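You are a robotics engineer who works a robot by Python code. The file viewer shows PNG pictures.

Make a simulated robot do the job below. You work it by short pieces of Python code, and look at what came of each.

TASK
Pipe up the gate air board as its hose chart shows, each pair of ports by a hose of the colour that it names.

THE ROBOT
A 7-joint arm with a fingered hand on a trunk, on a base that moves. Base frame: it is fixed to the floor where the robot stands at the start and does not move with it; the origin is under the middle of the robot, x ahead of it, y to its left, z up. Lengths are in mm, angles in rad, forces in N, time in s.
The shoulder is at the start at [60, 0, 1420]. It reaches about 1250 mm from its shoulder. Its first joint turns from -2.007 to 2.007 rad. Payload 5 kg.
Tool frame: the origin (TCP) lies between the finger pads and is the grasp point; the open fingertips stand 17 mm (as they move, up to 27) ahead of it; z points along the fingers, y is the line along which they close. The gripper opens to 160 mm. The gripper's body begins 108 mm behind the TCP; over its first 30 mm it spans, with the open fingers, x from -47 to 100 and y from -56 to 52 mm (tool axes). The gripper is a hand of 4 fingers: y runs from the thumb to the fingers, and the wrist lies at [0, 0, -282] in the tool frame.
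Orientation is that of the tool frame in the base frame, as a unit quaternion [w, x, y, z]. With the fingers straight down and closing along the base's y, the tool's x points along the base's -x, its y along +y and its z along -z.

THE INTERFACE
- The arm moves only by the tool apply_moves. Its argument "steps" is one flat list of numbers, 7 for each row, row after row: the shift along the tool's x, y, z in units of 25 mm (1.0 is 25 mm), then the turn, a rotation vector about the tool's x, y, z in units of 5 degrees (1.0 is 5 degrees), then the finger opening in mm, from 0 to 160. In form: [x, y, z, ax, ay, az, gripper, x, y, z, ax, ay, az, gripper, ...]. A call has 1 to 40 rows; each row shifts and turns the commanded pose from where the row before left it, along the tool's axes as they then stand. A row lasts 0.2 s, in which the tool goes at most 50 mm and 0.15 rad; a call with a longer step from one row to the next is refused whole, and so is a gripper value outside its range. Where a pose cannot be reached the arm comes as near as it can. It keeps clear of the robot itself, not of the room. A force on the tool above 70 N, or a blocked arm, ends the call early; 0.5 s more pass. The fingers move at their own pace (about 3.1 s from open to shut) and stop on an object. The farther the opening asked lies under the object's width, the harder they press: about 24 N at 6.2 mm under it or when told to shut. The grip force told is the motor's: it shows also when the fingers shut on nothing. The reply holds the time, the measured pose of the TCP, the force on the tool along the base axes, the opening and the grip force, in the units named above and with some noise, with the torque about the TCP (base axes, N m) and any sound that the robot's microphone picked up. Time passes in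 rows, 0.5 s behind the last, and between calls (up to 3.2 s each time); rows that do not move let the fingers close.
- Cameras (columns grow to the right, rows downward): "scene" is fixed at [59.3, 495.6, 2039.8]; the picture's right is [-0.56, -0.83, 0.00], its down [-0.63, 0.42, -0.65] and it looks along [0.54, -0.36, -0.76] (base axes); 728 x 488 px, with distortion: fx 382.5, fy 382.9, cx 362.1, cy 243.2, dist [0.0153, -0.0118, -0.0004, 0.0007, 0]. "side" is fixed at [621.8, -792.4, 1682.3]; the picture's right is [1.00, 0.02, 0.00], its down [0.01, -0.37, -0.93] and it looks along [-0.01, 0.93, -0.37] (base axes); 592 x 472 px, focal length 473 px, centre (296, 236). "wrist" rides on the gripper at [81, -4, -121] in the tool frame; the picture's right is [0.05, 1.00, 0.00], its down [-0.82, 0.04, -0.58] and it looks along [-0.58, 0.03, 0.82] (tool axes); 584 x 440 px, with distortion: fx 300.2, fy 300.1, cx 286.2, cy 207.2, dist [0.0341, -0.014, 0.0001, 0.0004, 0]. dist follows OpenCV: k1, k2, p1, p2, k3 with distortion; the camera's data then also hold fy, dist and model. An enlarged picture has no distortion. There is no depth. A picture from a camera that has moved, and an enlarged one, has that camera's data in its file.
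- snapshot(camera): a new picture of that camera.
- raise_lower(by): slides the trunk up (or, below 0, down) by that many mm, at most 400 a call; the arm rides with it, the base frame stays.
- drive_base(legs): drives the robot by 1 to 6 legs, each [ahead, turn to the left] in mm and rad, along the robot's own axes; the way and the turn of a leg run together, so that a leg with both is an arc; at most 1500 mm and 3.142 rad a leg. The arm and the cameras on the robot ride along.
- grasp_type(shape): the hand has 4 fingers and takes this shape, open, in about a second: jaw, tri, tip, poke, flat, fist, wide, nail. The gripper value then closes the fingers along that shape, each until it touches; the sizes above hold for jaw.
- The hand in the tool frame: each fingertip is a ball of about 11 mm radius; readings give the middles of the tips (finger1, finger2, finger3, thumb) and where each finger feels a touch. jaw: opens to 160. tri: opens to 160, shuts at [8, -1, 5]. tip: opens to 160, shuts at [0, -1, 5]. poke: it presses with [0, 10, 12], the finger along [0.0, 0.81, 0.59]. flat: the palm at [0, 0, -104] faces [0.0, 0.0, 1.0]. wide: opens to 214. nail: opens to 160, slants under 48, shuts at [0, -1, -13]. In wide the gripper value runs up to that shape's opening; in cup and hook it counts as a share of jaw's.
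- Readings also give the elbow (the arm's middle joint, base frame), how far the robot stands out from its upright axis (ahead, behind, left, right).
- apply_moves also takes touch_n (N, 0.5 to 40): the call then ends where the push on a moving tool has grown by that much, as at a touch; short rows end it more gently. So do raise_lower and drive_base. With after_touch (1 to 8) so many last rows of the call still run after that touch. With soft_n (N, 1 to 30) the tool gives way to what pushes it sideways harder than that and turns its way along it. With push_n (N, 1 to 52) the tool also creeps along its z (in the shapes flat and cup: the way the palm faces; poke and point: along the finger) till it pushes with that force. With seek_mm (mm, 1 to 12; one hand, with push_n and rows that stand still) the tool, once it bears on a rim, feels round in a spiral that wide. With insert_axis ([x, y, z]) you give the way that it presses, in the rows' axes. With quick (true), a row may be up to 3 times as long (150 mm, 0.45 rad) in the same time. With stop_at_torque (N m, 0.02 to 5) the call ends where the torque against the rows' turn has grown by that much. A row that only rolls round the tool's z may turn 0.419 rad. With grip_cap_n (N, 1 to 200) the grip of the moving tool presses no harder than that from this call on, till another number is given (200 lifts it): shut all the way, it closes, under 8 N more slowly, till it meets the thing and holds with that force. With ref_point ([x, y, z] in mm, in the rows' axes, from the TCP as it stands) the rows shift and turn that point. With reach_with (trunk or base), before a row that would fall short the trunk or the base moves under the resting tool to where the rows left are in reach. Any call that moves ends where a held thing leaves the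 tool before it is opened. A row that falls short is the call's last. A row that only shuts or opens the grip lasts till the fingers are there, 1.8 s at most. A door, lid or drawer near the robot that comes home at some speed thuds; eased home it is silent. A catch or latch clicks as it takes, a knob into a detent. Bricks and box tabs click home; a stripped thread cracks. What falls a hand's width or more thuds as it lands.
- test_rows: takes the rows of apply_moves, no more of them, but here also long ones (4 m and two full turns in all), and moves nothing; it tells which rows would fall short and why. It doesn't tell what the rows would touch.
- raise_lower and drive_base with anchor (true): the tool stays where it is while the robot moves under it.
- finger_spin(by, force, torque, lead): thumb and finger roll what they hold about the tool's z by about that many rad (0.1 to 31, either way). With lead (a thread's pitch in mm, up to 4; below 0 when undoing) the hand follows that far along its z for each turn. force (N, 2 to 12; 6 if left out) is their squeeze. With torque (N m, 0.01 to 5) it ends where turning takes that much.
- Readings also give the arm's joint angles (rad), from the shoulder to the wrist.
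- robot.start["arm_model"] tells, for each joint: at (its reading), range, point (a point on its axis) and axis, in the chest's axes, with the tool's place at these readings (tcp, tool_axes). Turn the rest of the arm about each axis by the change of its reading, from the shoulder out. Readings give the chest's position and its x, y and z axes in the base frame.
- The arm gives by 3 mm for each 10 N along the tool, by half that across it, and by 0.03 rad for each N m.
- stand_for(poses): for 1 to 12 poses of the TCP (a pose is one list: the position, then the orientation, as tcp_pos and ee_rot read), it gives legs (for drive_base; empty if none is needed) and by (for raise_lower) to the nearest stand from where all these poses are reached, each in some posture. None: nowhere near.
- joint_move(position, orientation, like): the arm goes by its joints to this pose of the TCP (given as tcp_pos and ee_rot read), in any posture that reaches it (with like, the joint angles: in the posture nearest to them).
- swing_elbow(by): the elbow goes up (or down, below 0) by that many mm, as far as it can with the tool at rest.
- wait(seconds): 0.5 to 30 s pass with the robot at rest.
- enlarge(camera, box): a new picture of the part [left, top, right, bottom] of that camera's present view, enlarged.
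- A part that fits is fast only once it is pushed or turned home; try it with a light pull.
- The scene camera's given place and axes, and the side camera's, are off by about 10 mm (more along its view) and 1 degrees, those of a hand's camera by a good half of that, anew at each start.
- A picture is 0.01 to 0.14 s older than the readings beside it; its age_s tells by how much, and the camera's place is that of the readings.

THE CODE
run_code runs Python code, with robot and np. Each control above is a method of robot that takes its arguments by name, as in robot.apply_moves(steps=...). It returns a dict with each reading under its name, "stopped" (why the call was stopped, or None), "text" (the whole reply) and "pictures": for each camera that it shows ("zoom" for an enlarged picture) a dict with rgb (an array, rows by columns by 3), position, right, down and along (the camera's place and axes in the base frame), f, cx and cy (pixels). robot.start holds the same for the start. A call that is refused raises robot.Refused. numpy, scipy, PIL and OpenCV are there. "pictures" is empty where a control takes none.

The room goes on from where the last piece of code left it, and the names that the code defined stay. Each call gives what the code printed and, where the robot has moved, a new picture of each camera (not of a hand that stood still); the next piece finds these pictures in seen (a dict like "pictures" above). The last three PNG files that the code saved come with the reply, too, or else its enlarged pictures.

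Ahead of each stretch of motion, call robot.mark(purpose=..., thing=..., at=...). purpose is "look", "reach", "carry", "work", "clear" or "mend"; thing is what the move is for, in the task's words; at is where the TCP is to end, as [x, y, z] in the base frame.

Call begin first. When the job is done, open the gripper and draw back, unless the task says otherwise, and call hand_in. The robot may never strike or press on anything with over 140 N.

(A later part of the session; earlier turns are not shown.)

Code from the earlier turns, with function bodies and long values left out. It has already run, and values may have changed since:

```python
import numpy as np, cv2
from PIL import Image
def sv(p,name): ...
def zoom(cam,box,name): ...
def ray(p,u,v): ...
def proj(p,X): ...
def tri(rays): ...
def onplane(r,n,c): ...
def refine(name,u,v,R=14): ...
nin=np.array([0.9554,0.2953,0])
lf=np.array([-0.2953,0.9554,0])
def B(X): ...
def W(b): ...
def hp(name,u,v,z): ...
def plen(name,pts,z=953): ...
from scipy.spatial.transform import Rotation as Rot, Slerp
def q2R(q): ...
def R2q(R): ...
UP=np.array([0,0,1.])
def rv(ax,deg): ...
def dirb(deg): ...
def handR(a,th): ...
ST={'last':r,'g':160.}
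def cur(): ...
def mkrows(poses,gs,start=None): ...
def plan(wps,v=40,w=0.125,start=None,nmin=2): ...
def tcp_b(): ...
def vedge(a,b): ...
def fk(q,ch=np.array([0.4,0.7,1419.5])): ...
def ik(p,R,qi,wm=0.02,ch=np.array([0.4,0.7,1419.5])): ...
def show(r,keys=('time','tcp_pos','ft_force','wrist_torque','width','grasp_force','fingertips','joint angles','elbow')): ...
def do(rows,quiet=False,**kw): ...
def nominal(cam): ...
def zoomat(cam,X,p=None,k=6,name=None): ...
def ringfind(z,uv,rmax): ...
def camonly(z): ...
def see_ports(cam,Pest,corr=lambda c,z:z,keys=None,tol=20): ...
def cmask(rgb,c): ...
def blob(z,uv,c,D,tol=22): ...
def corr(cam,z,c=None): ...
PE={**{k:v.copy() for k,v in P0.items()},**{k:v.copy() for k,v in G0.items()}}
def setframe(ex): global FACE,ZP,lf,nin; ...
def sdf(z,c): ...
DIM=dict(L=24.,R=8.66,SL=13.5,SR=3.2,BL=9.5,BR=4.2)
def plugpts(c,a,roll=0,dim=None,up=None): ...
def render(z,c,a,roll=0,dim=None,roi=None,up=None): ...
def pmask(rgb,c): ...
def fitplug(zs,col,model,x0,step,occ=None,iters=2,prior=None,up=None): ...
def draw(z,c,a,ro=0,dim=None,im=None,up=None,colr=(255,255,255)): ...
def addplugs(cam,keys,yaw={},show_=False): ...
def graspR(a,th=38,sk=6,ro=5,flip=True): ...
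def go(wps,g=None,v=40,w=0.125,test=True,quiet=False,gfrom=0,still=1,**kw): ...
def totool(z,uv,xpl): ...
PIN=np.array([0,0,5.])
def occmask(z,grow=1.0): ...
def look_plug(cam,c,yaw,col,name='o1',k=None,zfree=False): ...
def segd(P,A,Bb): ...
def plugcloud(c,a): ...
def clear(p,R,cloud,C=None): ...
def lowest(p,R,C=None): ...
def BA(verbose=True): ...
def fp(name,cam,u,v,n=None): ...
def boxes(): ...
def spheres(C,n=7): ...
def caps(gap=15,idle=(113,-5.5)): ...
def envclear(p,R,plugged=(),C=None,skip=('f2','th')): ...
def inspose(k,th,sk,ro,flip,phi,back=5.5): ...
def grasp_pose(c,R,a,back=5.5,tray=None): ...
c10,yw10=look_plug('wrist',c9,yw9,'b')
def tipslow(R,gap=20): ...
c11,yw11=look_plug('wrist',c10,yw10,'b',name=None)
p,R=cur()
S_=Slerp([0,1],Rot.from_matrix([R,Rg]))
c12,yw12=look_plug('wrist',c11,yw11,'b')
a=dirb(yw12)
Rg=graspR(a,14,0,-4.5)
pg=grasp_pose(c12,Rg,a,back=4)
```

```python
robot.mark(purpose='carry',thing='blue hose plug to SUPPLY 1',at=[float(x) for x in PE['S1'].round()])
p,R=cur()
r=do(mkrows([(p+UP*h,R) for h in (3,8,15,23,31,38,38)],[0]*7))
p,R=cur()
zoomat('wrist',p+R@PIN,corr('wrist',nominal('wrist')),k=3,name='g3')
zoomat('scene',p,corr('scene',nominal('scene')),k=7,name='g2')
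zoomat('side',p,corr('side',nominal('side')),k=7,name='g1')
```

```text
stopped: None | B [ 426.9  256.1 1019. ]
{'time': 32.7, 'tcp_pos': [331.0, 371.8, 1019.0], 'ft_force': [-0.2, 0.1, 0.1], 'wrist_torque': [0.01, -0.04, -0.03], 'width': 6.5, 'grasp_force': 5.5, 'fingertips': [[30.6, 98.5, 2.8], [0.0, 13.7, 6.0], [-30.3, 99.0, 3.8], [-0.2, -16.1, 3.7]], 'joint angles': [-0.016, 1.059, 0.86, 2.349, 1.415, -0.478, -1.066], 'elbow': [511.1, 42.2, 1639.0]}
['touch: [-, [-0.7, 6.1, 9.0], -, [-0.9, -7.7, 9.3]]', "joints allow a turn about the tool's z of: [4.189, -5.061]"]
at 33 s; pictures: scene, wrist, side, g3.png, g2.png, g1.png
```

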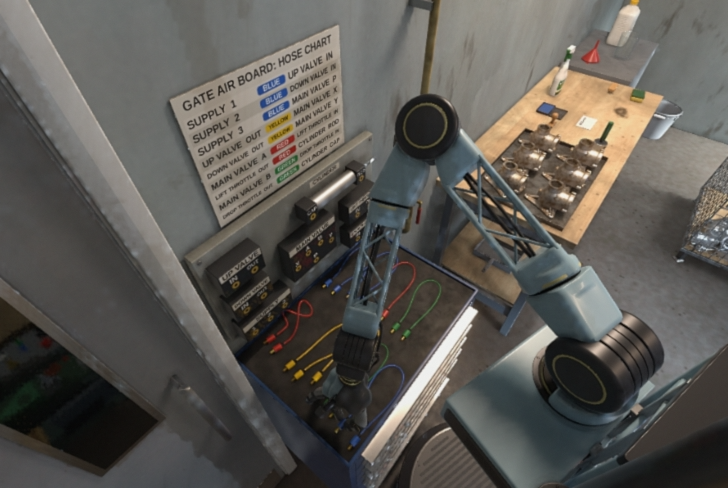

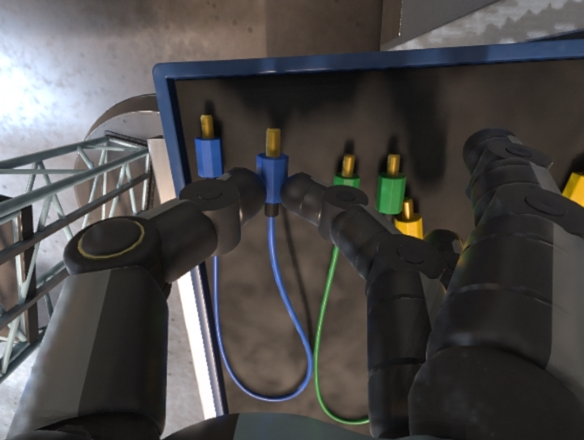

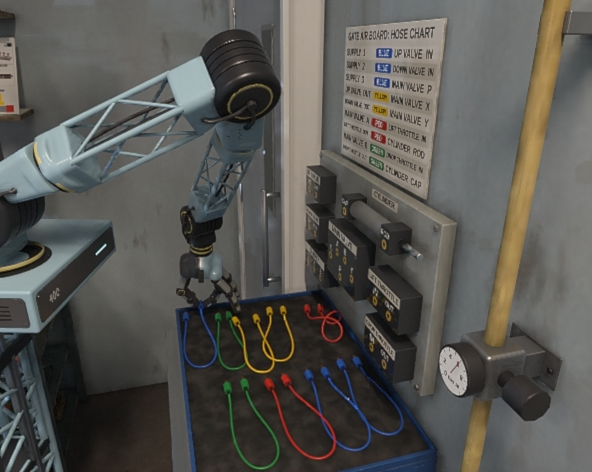

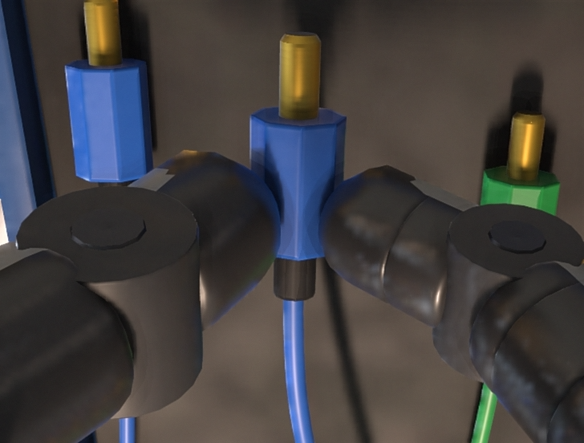

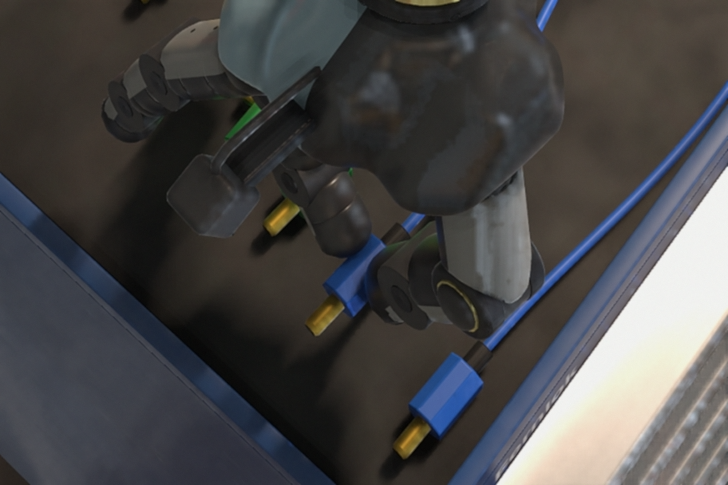

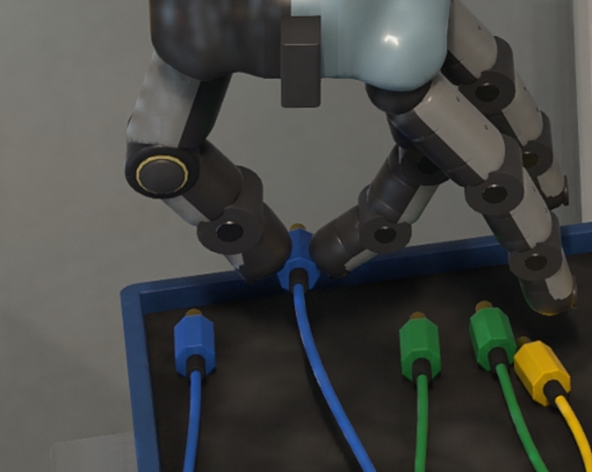

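```python
r=robot.wait(seconds=2);ST['last']=r;show(r)
p,R=cur()
zoomat('wrist',p+R@PIN,corr('wrist',nominal('wrist')),k=3,name='g3')
zoomat('side',p,corr('side',nominal('side')),k=7,name='g1')
```

```text
stopped: None | B [ 426.9  256.3 1018.6]
{'time': 34.7, 'tcp_pos': [331.0, 372.0, 1018.6], 'ft_force': [-0.2, -0.2, -0.5], 'wrist_torque': [-0.02, -0.02, 0.0], 'width': 6.5, 'grasp_force': 5.4, 'fingertips': [[30.6, 98.5, 2.8], [0.0, 13.7, 6.0], [-30.3, 99.0, 3.8], [-0.2, -16.1, 3.7]], 'joint angles': [-0.016, 1.061, 0.86, 2.347, 1.415, -0.478, -1.068], 'elbow': [508.3, 42.5, 1636.5]}
['mean force: [0.01, 0.04, -0.27]', 'touch: [-, [-1.0, 5.7, 9.9], -, [-1.0, -7.2, 9.2]]']
at 35 s; pictures: scene, wrist, side, g3.png, g1.png
```

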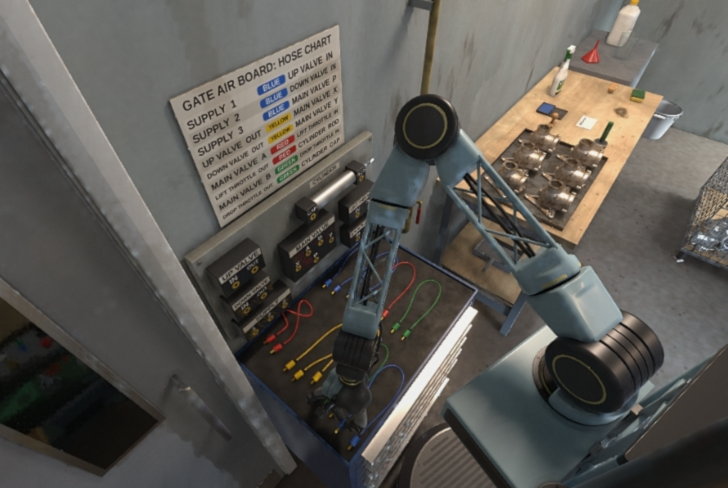

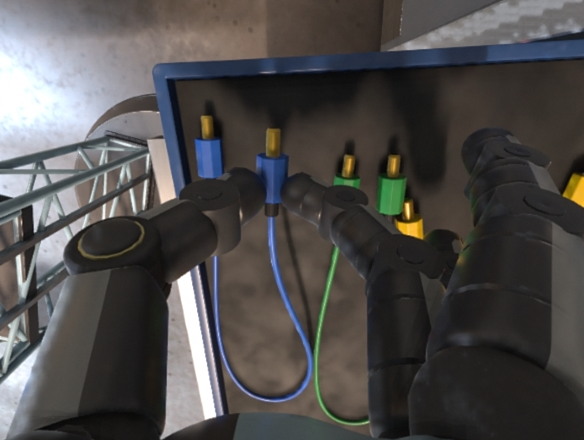

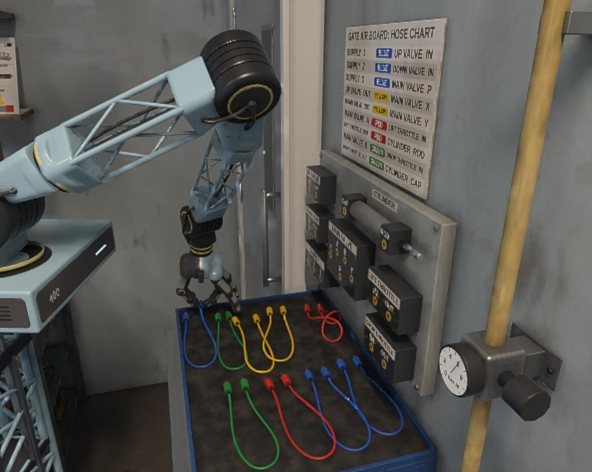

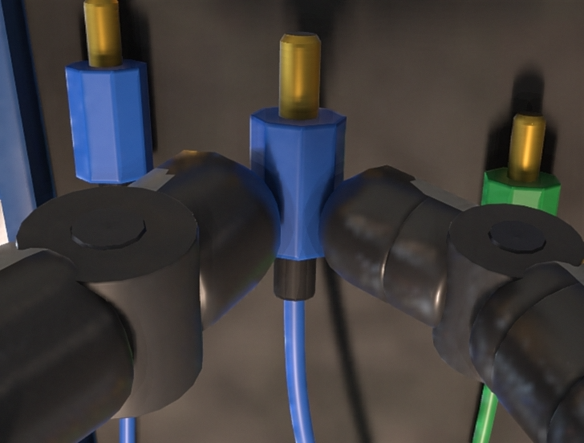

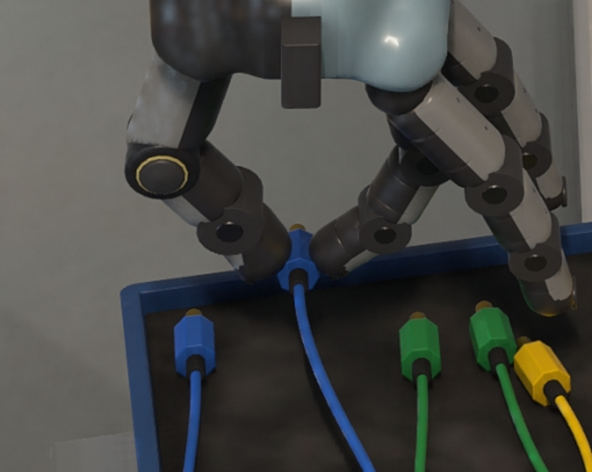

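```python
def pmask(rgb,c):
    hsv=cv2.cvtColor(cv2.GaussianBlur(rgb,(0,0),0.8),cv2.COLOR_RGB2HSV).astype(int);H,Sa,Va=hsv[...,0],hsv[...,1],hsv[...,2]
    br=(H>12)&(H<32)&(Sa>95)&(Va>55)
    if c=='r': m=((H<8)|(H>170))&(((Sa>110)&(Va>55))|((Sa>60)&(Va>150)))
    if c=='b': m=(H>100)&(H<126)&(((Sa>100)&(Va>50))|((Sa>40)&(Va>130)))
    if c=='g': m=(H>45)&(H<88)&(((Sa>90)&(Va>40))|((Sa>45)&(Va>120)))
    if c=='y': m=br|((H>15)&(H<32)&(Sa>60)&(Va>190))
    return cv2.morphologyEx((m|br).astype(np.uint8),cv2.MORPH_CLOSE,cv2.getStructuringElement(cv2.MORPH_ELLIPSE,(7,7)))
def toolmodel(p,R):
    def md(x):
        t,s=np.radians(x[3]),np.radians(x[4]);a=R@np.array([np.cos(t)*np.cos(s),np.sin(s),np.sin(t)*np.cos(s)])
        return p+R@x[:3],a,x[5],DIM
    return md
def inhand(col,x0,cams=('wrist',),names=('o1','o2','o3'),sig=(8,3,4,30,20,30),iters=3):
    p,R=cur();md=toolmodel(p,R);c=md(np.array(x0,float))[0];zs=[]
    for cam in cams: zs.append(corr(cam,zoomat(cam,c,corr(cam,nominal(cam)),k=3.5 if cam=='wrist' else 8)))
    x0=np.array(x0,float);up=-R[:,1]
    x,fv=fitplug(zs,col,md,x0,[2,1.5,3,8,5,15],occ=[occmask(z) for z in zs],iters=iters,prior=lambda y:(((y-x0)/sig)**2).sum()*3,up=up)
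    for z,n in zip(zs,names): Image.fromarray(draw(z,*md(x),up=up)).save(n+'.png')
    c,a,_,_=md(x);print('in hand',x.round(1),'fit',round(fv),'tip',B(c+a*26.2).round(1),'pitch',np.degrees(np.arcsin(a[2])).round(1),'yaw',np.degrees(np.arctan2(a@lf,a@nin)).round(1))
    return x
xh=inhand('b',[3,-1,12,10,0,0],cams=('wrist','side','scene'))
```

```text
in hand [  1.8  -0.7  15.8  14.8   0.4 -10.3] fit 203 tip [ 428.3  287.9 1003.3] pitch -1.0 yaw 84.1
at 35 s; pictures: o1.png, o2.png, o3.png
```

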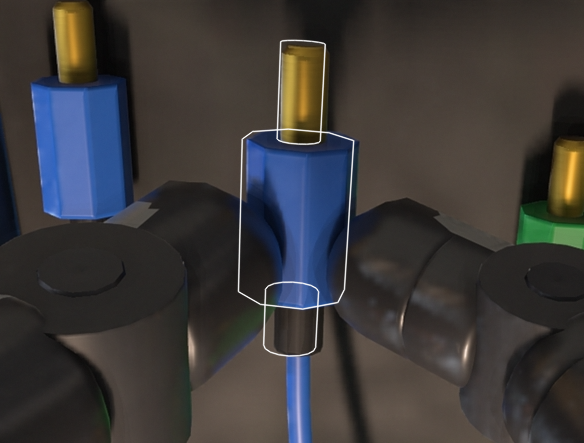

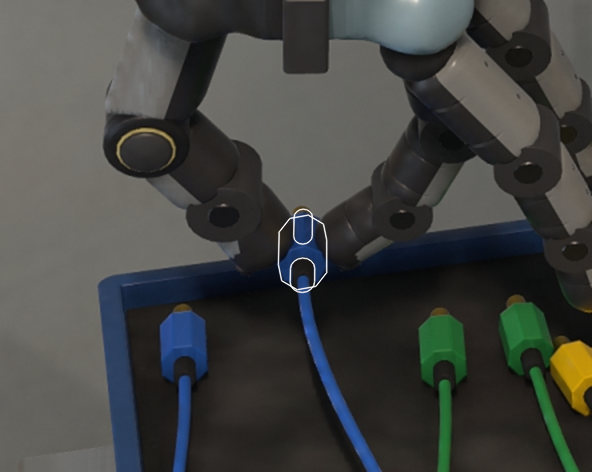

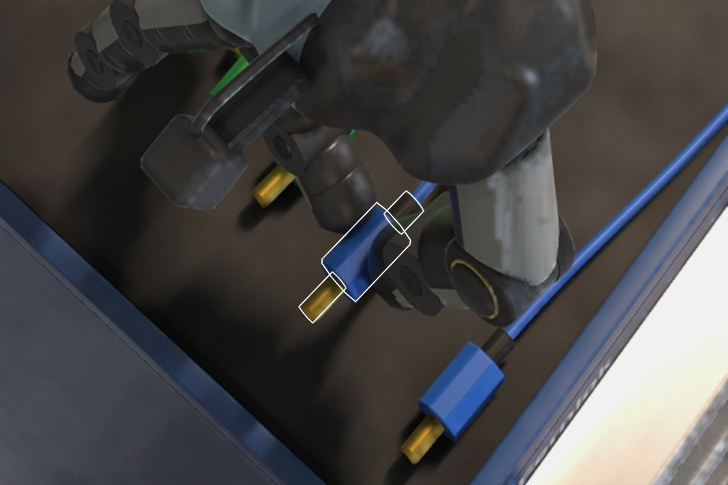

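```python
LAY={}
for k,yw_,cam in [('b1b',87,'wrist'),('g1b',90,'wrist'),('g1a',86,'wrist'),('y2b',100,'side'),('y2a',90,'scene')]:
    c0={'b1b':W([386,265,ZP]),'g1b':W([472,238,ZP]),'g1a':W([504,239,ZP]),'y2b':W([520,204,ZP])}.get(k,PE[k])
    LAY[k]=look_plug(cam,c0,yw_,k[0],name=None)
cl=np.vstack([plugcloud(c,dirb(y)) for c,y in LAY.values()])
CP=caps(gap=22,idle=(123,-14))
for n_,l_,yw_ in [(430,260,104),(432,260,104),(434,260,100),(432,262,108)]:
    a=dirb(yw_);Rg=graspR(a,42,0,0.8);pg=grasp_pose(W([n_,l_,ZP]),Rg,a,back=4);print(n_,l_,yw_,clear(pg,Rg,cl,CP),lowest(pg,Rg,CP),B(pg+Rg@[-30,123,-14]).round(),B(pg+Rg@[30,123,-14]).round())
```

```text
wrist plug [383.1 266.3  87.6] moved [-2.9  1.3] fit 64
wrist plug [470.9 238.6  84.2] moved [-1.1  0.6] fit 70
wrist plug [500.8 238.3  89. ] moved [-3.2 -0.7] fit 63
side plug [515.8 207.9  99.7] moved [-4.2  3.9] fit 48
scene plug [573.7 205.6  90.4] moved [ 0.2 -0.1] fit 41
430 260 104 {'f2': -0.2, 'th': 5.4, 'f1': 51.5, 'f3': 11.3, 'cam': 127.0, 'palm': 73.2} {'f2': 4.0, 'th': 2.9, 'f1': 39.9, 'f3': -0.3, 'cam': 137.3, 'palm': 70.7} [559. 252. 972.] [ 548.  295. 1012.]
432 260 104 {'f2': -0.7, 'th': 7.3, 'f1': 52.3, 'f3': 10.1, 'cam': 126.7, 'palm': 72.5} {'f2': 4.0, 'th': 2.9, 'f1': 39.9, 'f3': -0.3, 'cam': 137.3, 'palm': 70.7} [561. 252. 972.] [ 550.  295. 1012.]
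434 260 100 {'f2': -2.6, 'th': 8.3, 'f1': 51.3, 'f3': 2.7, 'cam': 127.3, 'palm': 75.6} {'f2': 4.0, 'th': 2.9, 'f1': 39.9, 'f3': -0.3, 'cam': 137.3, 'palm': 70.7} [562. 243. 972.] [ 554.  287. 1012.]
432 262 108 {'f2': 2.6, 'th': 8.0, 'f1': 54.9, 'f3': 17.4, 'cam': 125.5, 'palm': 68.3} {'f2': 4.0, 'th': 2.9, 'f1': 39.9, 'f3': -0.3, 'cam': 137.3, 'palm': 70.7} [561. 263. 972.] [ 547.  305. 1012.]
at 35 s; pictures: 320_zoom.png, 322_zoom.png, 324_zoom.png
```

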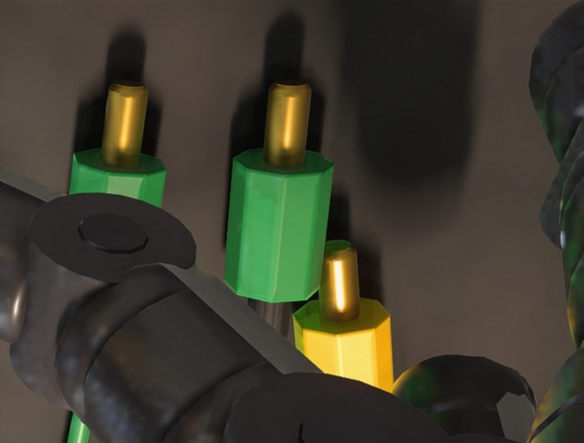

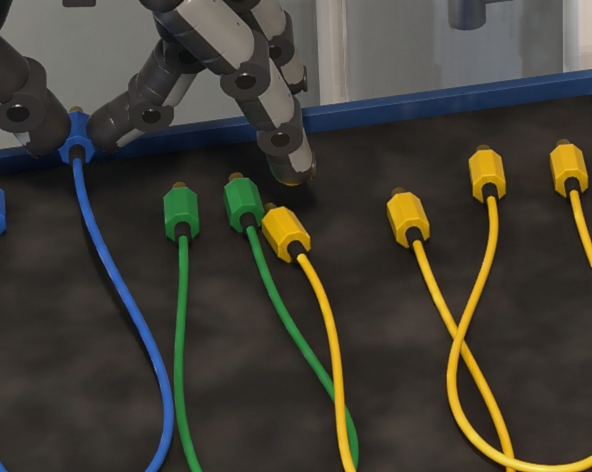

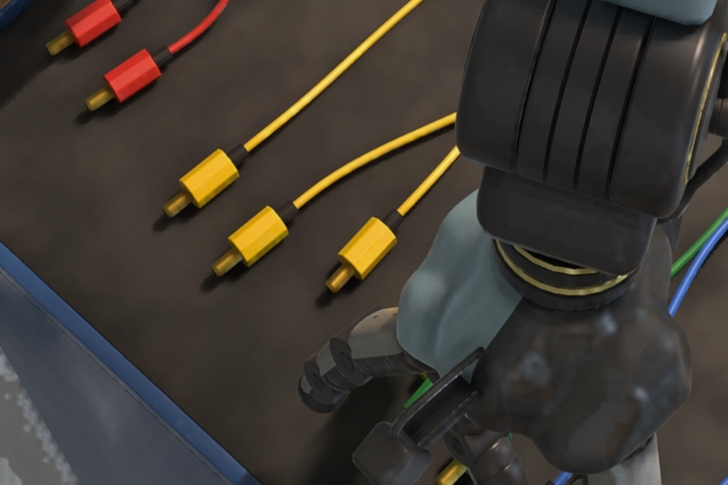

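```python
robot.mark(purpose='mend',thing='blue hose plug: regrip leaning back',at=[float(x) for x in W([429,260,981]).round()])
a=dirb(106);R1=graspR(a,14,0,3);ct=W([429,264,ZP+0.5]);p1=ct-R1@xh[:3]
ps=plan([(p1+UP*14,R1),(p1,R1)],v=15,w=0.1)
Rg=graspR(a,42,0,0.8);pg=grasp_pose(W([429,264,ZP]),Rg,a,back=4)
ps2=plan([(pg+UP*4,Rg)],v=15,w=0.11,start=(p1,R1))
rows=mkrows(ps+[ps[-1]]*2+ps2+[ps2[-1]],[0]*(len(ps))+[0,24]+[24]*(len(ps2)+1))
t=robot.test_rows(steps=rows)['text'];print(t)
if t.startswith('every'):
    r=do(rows)
    c14,yw14=look_plug('wrist',W([429,264,ZP]),106,'b')
```

```text
every row is in reach
fingertips at the last pose, as now bent (base frame): [[404.0, 448.0, 1002.0], [344.0, 385.0, 979.0], [429.0, 411.0, 962.0], [320.0, 367.0, 980.0]]
stopped: None | B [431.4 255.3 982.6]
{'time': 39.3, 'tcp_pos': [335.6, 372.4, 982.6], 'ft_force': [0.2, -0.3, 0.5], 'wrist_torque': [0.0, 0.01, -0.04], 'width': 23.7, 'grasp_force': 0.1, 'fingertips': [[29.4, 122.4, -13.5], [0.4, 22.2, 6.7], [-29.8, 124.6, -15.9], [0.2, -24.9, 3.9]], 'joint angles': [0.124, 1.192, 0.651, 2.264, 1.119, 0.101, -1.48], 'elbow': [536.1, -31.7, 1573.7]}
["joints allow a turn about the tool's z of: [4.712, -4.014]"]
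wrist plug [431.6 263.4  86.7] moved [ 2.6 -0.6] fit 25
at 39 s; pictures: scene, wrist, side, o1.png
```

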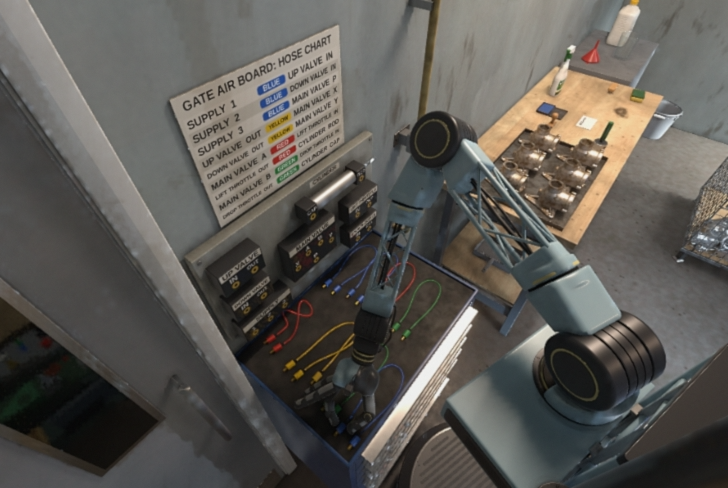

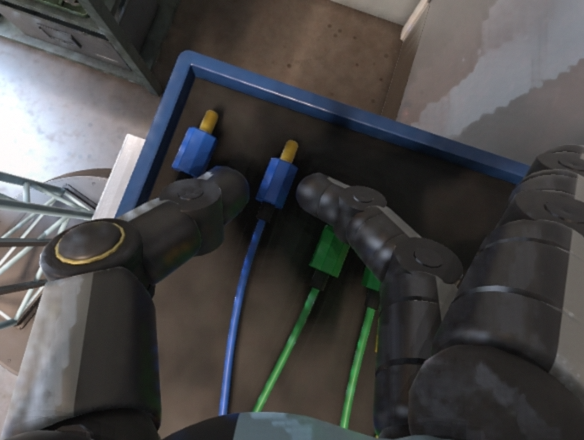

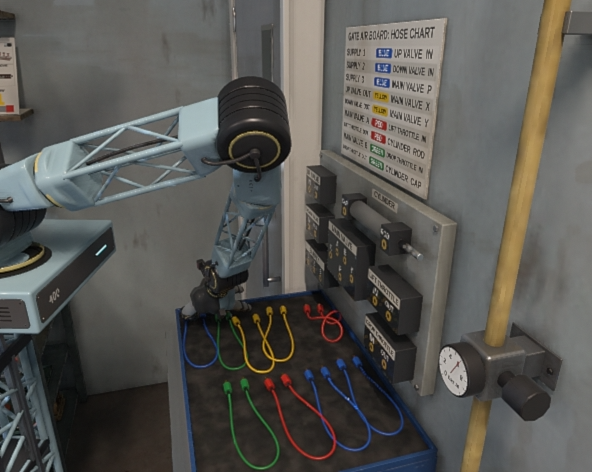

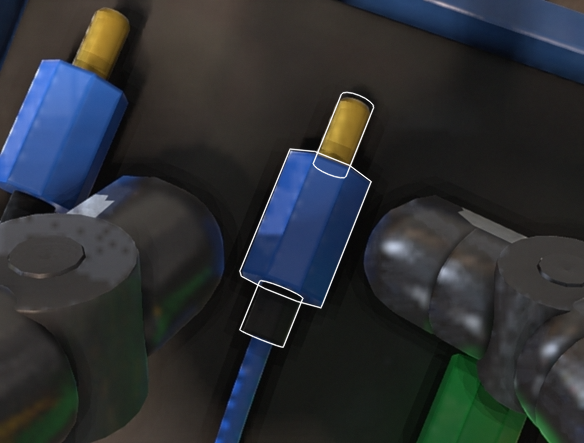

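```python
for yw_ in (84,87,90,93):
    a=dirb(yw_);Rg=graspR(a,42,0,0.8);pg=grasp_pose(c14,Rg,a,back=4);print(yw_,clear(pg,Rg,cl,CP),B(pg+Rg@[-30,123,-14]).round(),B(pg).round(1))
for th,ro in [(40,0.3),(42,.8),(45,1.6)]:
  for sk in (-3,0,3):
    res=[(envclear(*inspose('S1',th,sk,ro,True,phi,back=4),[],caps(idle=(98,3))),phi) for phi in range(-30,76,5)]
    print(th,sk,[(b[1],float(b[0][0])) for b in res])
```

```text
84 {'f2': -1.6, 'th': 3.1, 'f1': 39.2, 'f3': 1.8, 'cam': 131.4, 'palm': 86.0} [550. 212. 972.] [430.8 256.1 979.6]
87 {'f2': -2.1, 'th': 3.4, 'f1': 42.5, 'f3': 1.8, 'cam': 130.5, 'palm': 84.4} [552. 218. 972.] [431.2 256.1 979.6]
90 {'f2': -2.2, 'th': 3.9, 'f1': 46.4, 'f3': 1.6, 'cam': 129.6, 'palm': 82.9} [555. 224. 972.] [431.6 256.1 979.6]
93 {'f2': -1.9, 'th': 4.3, 'f1': 48.2, 'f3': 2.7, 'cam': 128.8, 'palm': 81.5} [557. 231. 972.] [431.9 256.1 979.6]
40 -3 [(-30, -12.7), (-25, -8.1), (-20, -8.6), (-15, -15.9), (-10, -22.3), (-5, -22.3), (0, -22.3), (5, -22.3), (10, -22.3), (15, -22.3), (20, -22.3), (25, -14.5), (30, -10.2), (35, -10.2), (40, -5.7), (45, 1.9), (50, 3.0), (55, 7.6), (60, 13.8), (65, 17.7), (70, 17.9), (75, 14.3)]
40 0 [(-30, -10.3), (-25, -5.2), (-20, -8.2), (-15, -15.5), (-10, -17.2), (-5, -17.2), (0, -17.2), (5, -17.2), (10, -17.2), (15, -17.2), (20, -17.2), (25, -14.0), (30, -5.6), (35, -5.6), (40, -3.0), (45, 4.0), (50, 6.8), (55, 10.6), (60, 16.1), (65, 20.6), (70, 19.2), (75, 15.9)]
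40 3 [(-30, -11.1), (-25, -0.9), (-20, -7.8), (-15, -12.0), (-10, -12.0), (-5, -12.0), (0, -12.0), (5, -12.0), (10, -12.0), (15, -12.0), (20, -12.0), (25, -12.0), (30, -4.7), (35, -1.0), (40, 0.8), (45, 6.5), (50, 10.7), (55, 13.8), (60, 18.8), (65, 19.0), (70, 19.0), (75, 17.8)]
42 -3 [(-30, -11.5), (-25, -9.7), (-20, -7.1), (-15, -14.3), (-10, -21.6), (-5, -21.6), (0, -21.6), (5, -21.6), (10, -21.6), (15, -21.6), (20, -21.6), (25, -16.1), (30, -9.0), (35, -9.0), (40, -6.2), (45, 1.6), (50, 4.3), (55, 8.3), (60, 14.2), (65, 19.4), (70, 17.9), (75, 14.2)]
42 0 [(-30, -11.1), (-25, -4.7), (-20, -6.6), (-15, -13.9), (-10, -16.5), (-5, -16.5), (0, -16.5), (5, -16.5), (10, -16.5), (15, -16.5), (20, -16.5), (25, -15.6), (30, -6.8), (35, -4.4), (40, -2.8), (45, 3.5), (50, 8.2), (55, 11.5), (60, 16.7), (65, 21.7), (70, 19.4), (75, 15.8)]
42 3 [(-30, -12.2), (-25, 0.2), (-20, -6.3), (-15, -11.3), (-10, -11.3), (-5, -11.3), (0, -11.3), (5, -11.3), (10, -11.3), (15, -11.3), (20, -11.3), (25, -11.3), (30, -6.3), (35, 0.2), (40, 1.3), (45, 6.4), (50, 12.1), (55, 14.9), (60, 19.4), (65, 19.8), (70, 19.8), (75, 17.7)]
45 -3 [(-30, -10.8), (-25, -9.7), (-20, -4.8), (-15, -11.9), (-10, -19.4), (-5, -20.4), (0, -20.4), (5, -20.4), (10, -20.4), (15, -20.4), (20, -20.4), (25, -18.5), (30, -9.7), (35, -7.1), (40, -6.2), (45, 0.6), (50, 6.5), (55, 9.7), (60, 15.0), (65, 21.1), (70, 17.8), (75, 14.2)]
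45 0 [(-30, -12.2), (-25, -3.3), (-20, -4.4), (-15, -11.5), (-10, -15.3), (-5, -15.3), (0, -15.3), (5, -15.3), (10, -15.3), (15, -15.3), (20, -15.3), (25, -15.3), (30, -9.2), (35, -2.6), (40, -2.0), (45, 3.2), (50, 10.2), (55, 13.1), (60, 17.7), (65, 22.9), (70, 19.4), (75, 15.7)]
45 3 [(-30, -13.6), (-25, -1.5), (-20, -3.9), (-15, -10.1), (-10, -10.1), (-5, -10.1), (0, -10.1), (5, -10.1), (10, -10.1), (15, -10.1), (20, -10.1), (25, -10.1), (30, -8.4), (35, 0.2), (40, 2.5), (45, 6.5), (50, 12.6), (55, 16.6), (60, 20.6), (65, 20.9), (70, 20.9), (75, 17.6)]
at 39 s; pictures: none, as the robot has not moved
```

```python
robot.mark(purpose='reach',thing='blue hose plug',at=[float(x) for x in c14.round()])
a=dirb(87.5);Rg=graspR(a,41,0,0.6);pg=grasp_pose(c14,Rg,a,back=4)
r=go([(pg+UP*3,Rg)],g=23,v=15,w=0.1)
c15,yw15=look_plug('wrist',c14,yw14,'b',name=None)
pg=grasp_pose(c15,Rg,a,back=4)
try:
    r=do(mkrows([(pg+UP*1.5,Rg)]*5,[23]*5),push_n=3,insert_axis=[float(x) for x in Rg.T@(-UP)])
except Exception as e: print('refused',e)
c15,yw15=look_plug('wrist',c15,yw15,'b');print(B(pg))
```

```text
stopped: None | B [431.8 257.4 983.3]
{'time': 41.0, 'tcp_pos': [335.3, 374.5, 983.3], 'ft_force': [-0.1, 0.1, 0.4], 'wrist_torque': [-0.03, -0.01, 0.04], 'width': 23.7, 'grasp_force': 0.1, 'fingertips': [[29.4, 122.4, -13.5], [0.4, 22.2, 6.7], [-29.8, 124.6, -15.9], [0.2, -24.9, 3.9]], 'joint angles': [0.487, 1.578, 0.974, 2.388, 0.857, -0.492, -1.229], 'elbow': [519.0, -205.3, 1386.7]}
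["joints allow a turn about the tool's z of: [1.047, -5.061]"]
err [0.5 1.2 0.7] [-0.34 -0.11 -0.11]
wrist plug [430.5 264.8  86.8] moved [-1.1  1.3] fit 17
stopped: None | B [428.9 258.7 979.4]
{'time': 42.2, 'tcp_pos': [332.2, 374.9, 979.4], 'ft_force': [-0.6, 0.8, 3.8], 'wrist_torque': [0.0, -0.14, -0.02], 'width': 23.7, 'grasp_force': 0.1, 'fingertips': [[29.4, 122.4, -13.5], [0.1, 21.1, 6.2], [-29.8, 124.6, -15.9], [0.2, -24.9, 3.9]], 'joint angles': [0.489, 1.587, 0.965, 2.384, 0.85, -0.483, -1.232], 'elbow': [518.4, -201.4, 1387.4]}
['mean force: [-0.61, 0.11, 1.51]', 'touch: [-, [-5.9, 40.1, 0.5], -, -]', "joints allow a turn about the tool's z of: [0.873, -5.061]"]
wrist plug [431.1 262.6  86.9] moved [ 0.6 -2.2] fit 13
[430.12573978 257.49712824 979.61078045]
at 42 s; pictures: scene, wrist, side, o1.png
```

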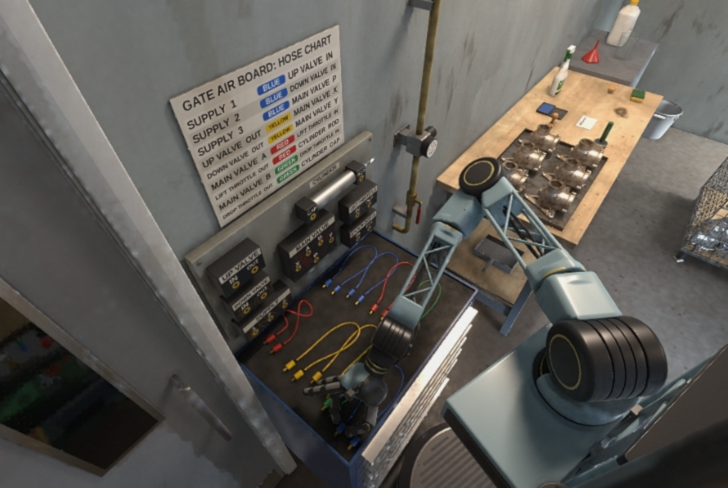

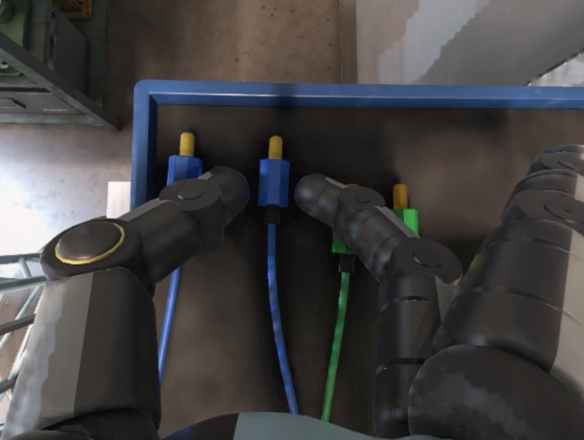

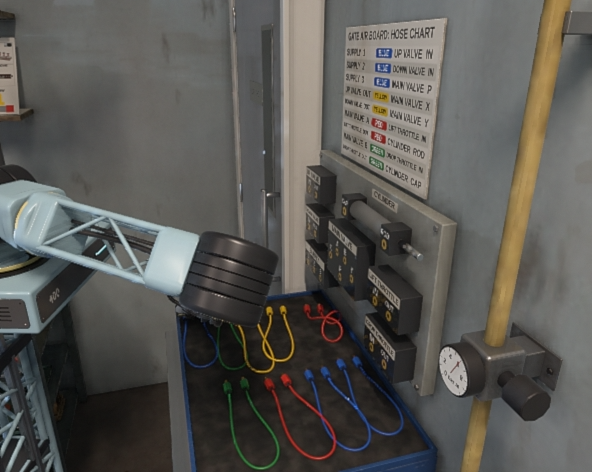

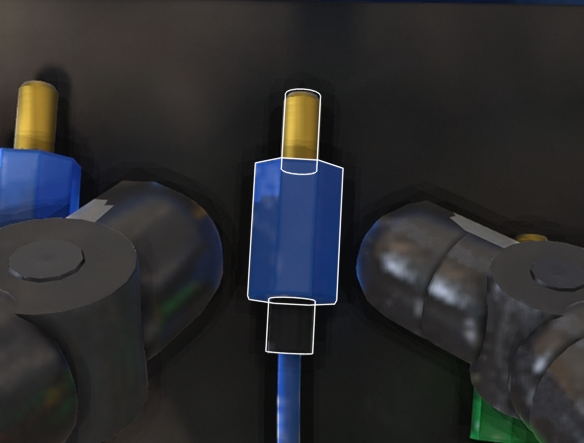

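```python
dn=[float(x) for x in Rg.T@(-UP)]
r=do([0,0,0,0,0,0,0]*1,push_n=3,insert_axis=dn,grip_cap_n=12)
if r['width']>5:
    robot.mark(purpose='carry',thing='blue hose plug to SUPPLY 1',at=[float(x) for x in PE['S1'].round()])
    p,R=cur()
    r=do(mkrows([(p+UP*h,R) for h in (3,9,17,27,37,45,45)],[0]*7))
    xh=inhand('b',[0,-1,13,41,0,0],cams=('wrist','scene'))
```

```text
stopped: None | B [430.6 257.1 979.5]
{'time': 43.7, 'tcp_pos': [334.2, 373.9, 979.5], 'ft_force': [1.4, -0.2, 3.3], 'wrist_torque': [0.01, -0.38, -0.03], 'width': 9.1, 'grasp_force': 12.1, 'fingertips': [[30.0, 109.8, -3.0], [0.6, 14.1, 5.6], [-29.2, 117.8, -10.0], [-0.5, -17.2, 3.7]], 'joint angles': [0.492, 1.588, 0.967, 2.386, 0.841, -0.49, -1.23], 'elbow': [513.4, -203.3, 1382.9]}
['touch: [-, [-3.5, 7.5, 9.3], [-35.9, 117.5, -4.2], [-3.3, -9.5, 7.5]]', "joints allow a turn about the tool's z of: [0.873, -5.061]"]
stopped: stopped in row 5: the held thing left the tool; the commanded pose is now the measured one | B [428.4 256.3 997.4]
{'time': 45.1, 'tcp_pos': [332.4, 372.5, 997.4], 'ft_force': [0.5, -0.2, 0.5], 'wrist_torque': [0.01, 0.0, -0.01], 'width': 0.1, 'grasp_force': 4.4, 'fingertips': [[30.1, 124.0, -14.4], [0.4, 9.3, 5.8], [-29.6, 122.4, -14.2], [-0.1, -12.0, 4.2]], 'joint angles': [0.485, 1.543, 0.981, 2.405, 0.871, -0.466, -1.216], 'elbow': [518.3, -202.9, 1407.8]}
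["joints allow a turn about the tool's z of: [1.047, -5.061]", 'stopped in row 5: the held thing left the tool; the commanded pose is now the measured one']
in hand [-6.7 -7.8 21.3 71.2 10.6 -5.9] fit 138 tip [426.8 287.7 964. ] pitch -29.3 yaw 75.4
at 45 s; pictures: scene, wrist, side, o1.png, o2.png
```

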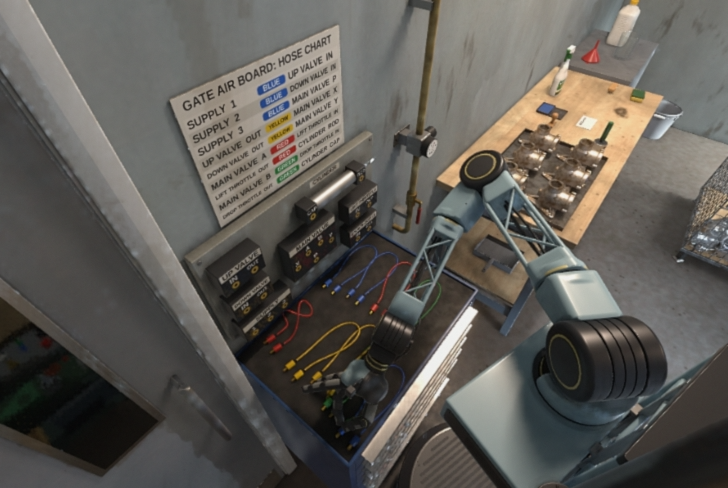

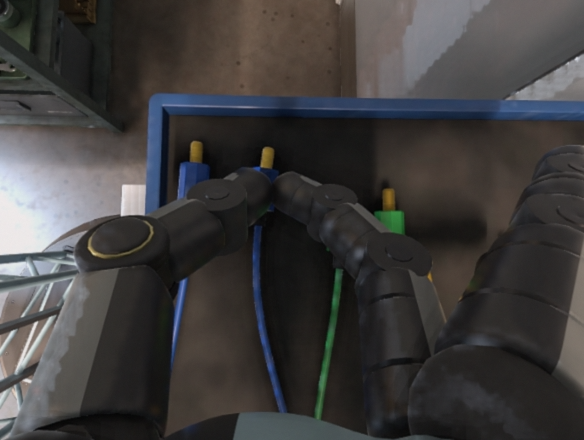

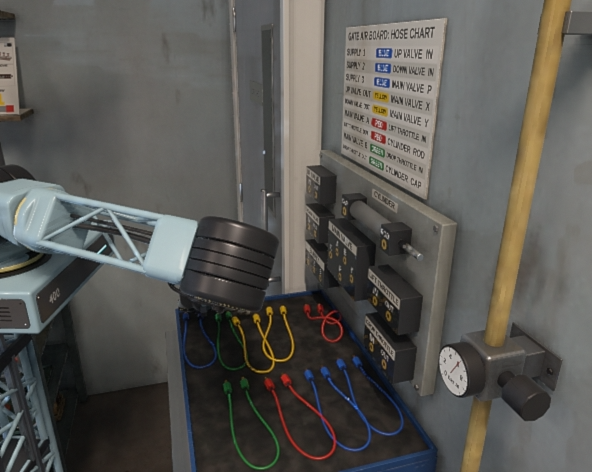

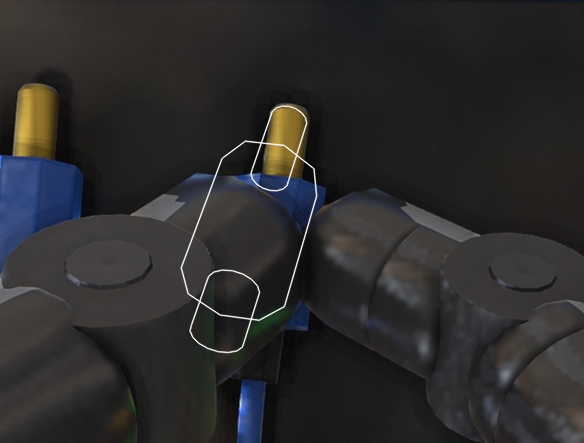

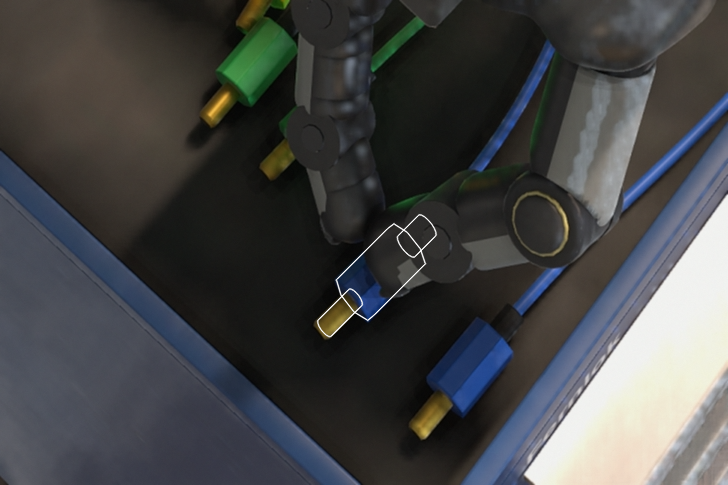

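```python
robot.mark(purpose='mend',thing='blue hose plug',at=[float(x) for x in W([427,257,979]).round()])
c16,yw16=look_plug('scene',W([427,262,ZP]),82,'b',name='o2')
a=dirb(yw16);Rg=graspR(a,33,0,-2.3);pg=grasp_pose(c16,Rg,a,back=3.5);print(B(pg),clear(pg,Rg,cl,CP),lowest(pg,Rg,CP))
p,R=cur();S_=Slerp([0,1],Rot.from_matrix([R,Rg]))
r=do(mkrows([(p,S_(.3).as_matrix()),(pg+UP*15,S_(.7).as_matrix()),(pg+UP*12,Rg),(pg+UP*7,Rg),(pg+UP*3,Rg),(pg+UP*3,Rg)],[24]*6))
c17,yw17=look_plug('wrist',c16,yw16,'b')
```

```text
scene plug [422.8 264.2  82.5] moved [-4.2  2.2] fit 352
[422.11366313 257.99217135 979.05689735] {'f2': 1.4, 'th': -3.8, 'f1': 36.6, 'f3': -3.3, 'cam': 135.2, 'palm': 90.7} {'f2': 1.8, 'th': 3.3, 'f1': 30.3, 'f3': -2.4, 'cam': 144.5, 'palm': 86.4}
stopped: None | B [422.1 258.1 981.9]
{'time': 46.8, 'tcp_pos': [325.8, 372.3, 981.9], 'ft_force': [0.8, 1.1, 0.9], 'wrist_torque': [-0.04, -0.09, 0.02], 'width': 22.1, 'grasp_force': 0.1, 'fingertips': [[30.3, 123.8, -14.6], [-0.3, 23.0, 6.5], [-30.0, 123.2, -12.9], [-0.5, -24.5, 5.1]], 'joint angles': [0.415, 1.548, 1.028, 2.423, 0.911, -0.661, -1.07], 'elbow': [532.7, -167.5, 1399.3]}
['touch: [-, -, [-36.2, 104.6, -22.5], -]', "joints allow a turn about the tool's z of: [1.047, -5.236]"]
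wrist plug [424.  262.2  82.7] moved [ 1.3 -2. ] fit 25
at 47 s; pictures: scene, wrist, side, o2.png, o1.png
```

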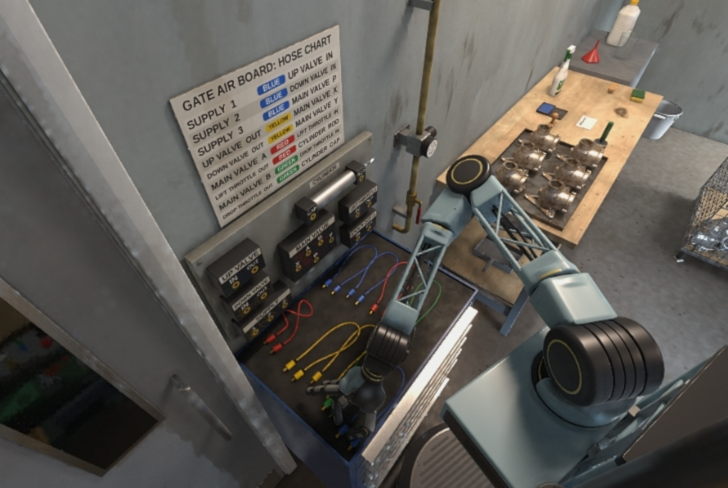

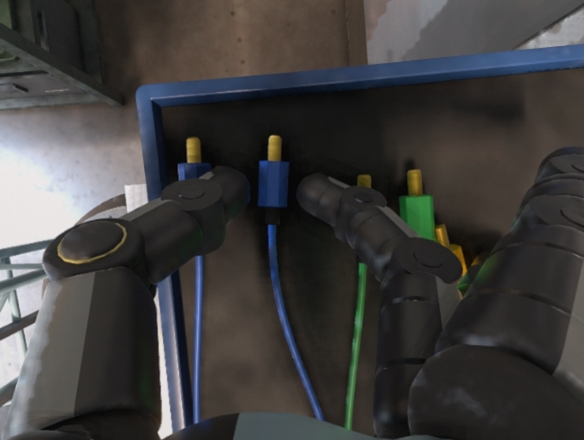

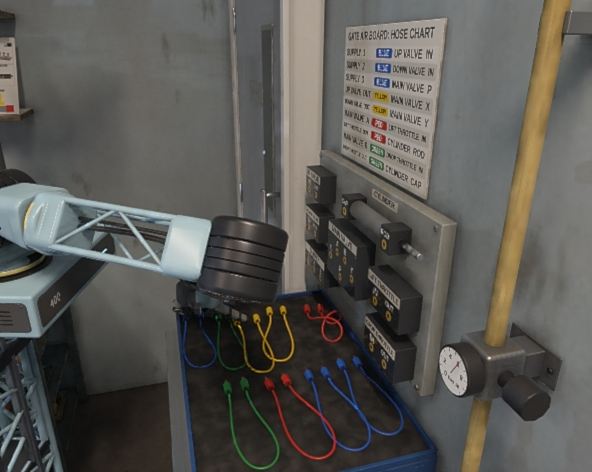

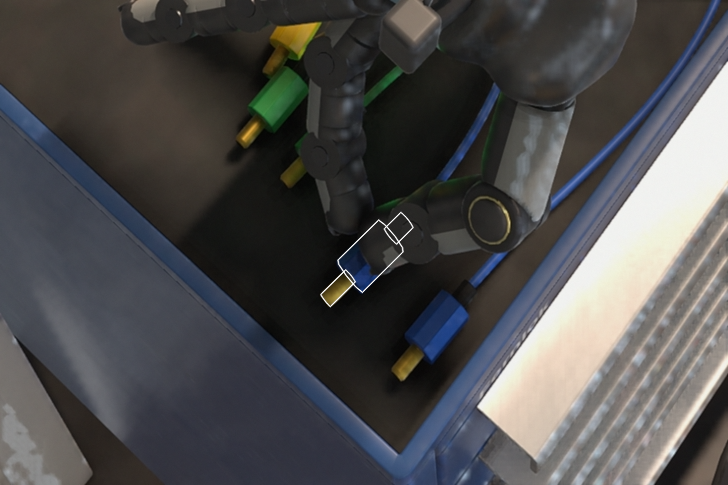

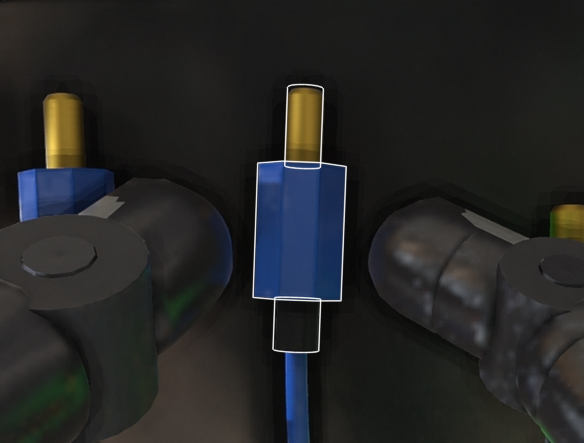

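```python
a=dirb(yw17+1);Rg=graspR(a,33,0,-2.3);pg=grasp_pose(c17,Rg,a,back=3.5)+nin*2.5
dn=[float(x) for x in Rg.T@(-UP)]
r=do(mkrows([(pg+UP*2.5,Rg)]+[(pg+UP*1,Rg)]*5,[24]*6),push_n=4,insert_axis=dn)
c18,yw18=look_plug('wrist',c17,yw17,'b');print(B(pg))
```

```text
stopped: None | B [427.  256.5 980.1]
{'time': 48.5, 'tcp_pos': [331.0, 372.3, 980.1], 'ft_force': [0.5, 0.9, 4.1], 'wrist_torque': [0.02, -0.12, 0.04], 'width': 22.3, 'grasp_force': 0.1, 'fingertips': [[30.3, 123.8, -14.6], [-0.2, 22.0, 6.4], [-30.0, 125.2, -14.5], [-0.5, -24.5, 5.1]], 'joint angles': [0.41, 1.529, 1.014, 2.407, 0.934, -0.621, -1.108], 'elbow': [535.0, -163.0, 1408.8]}
['mean force: [-0.07, 0.84, 4.57]', 'touch: [-, [-5.9, 22.6, 15.5], [-37.4, 103.4, -23.3], -]', "joints allow a turn about the tool's z of: [1.222, -5.236]"]
wrist plug [424.1 261.7  82.5] moved [ 0.1 -0.5] fit 37
[425.99752692 256.01758972 979.05689735]
at 49 s; pictures: scene, wrist, side, o1.png
```

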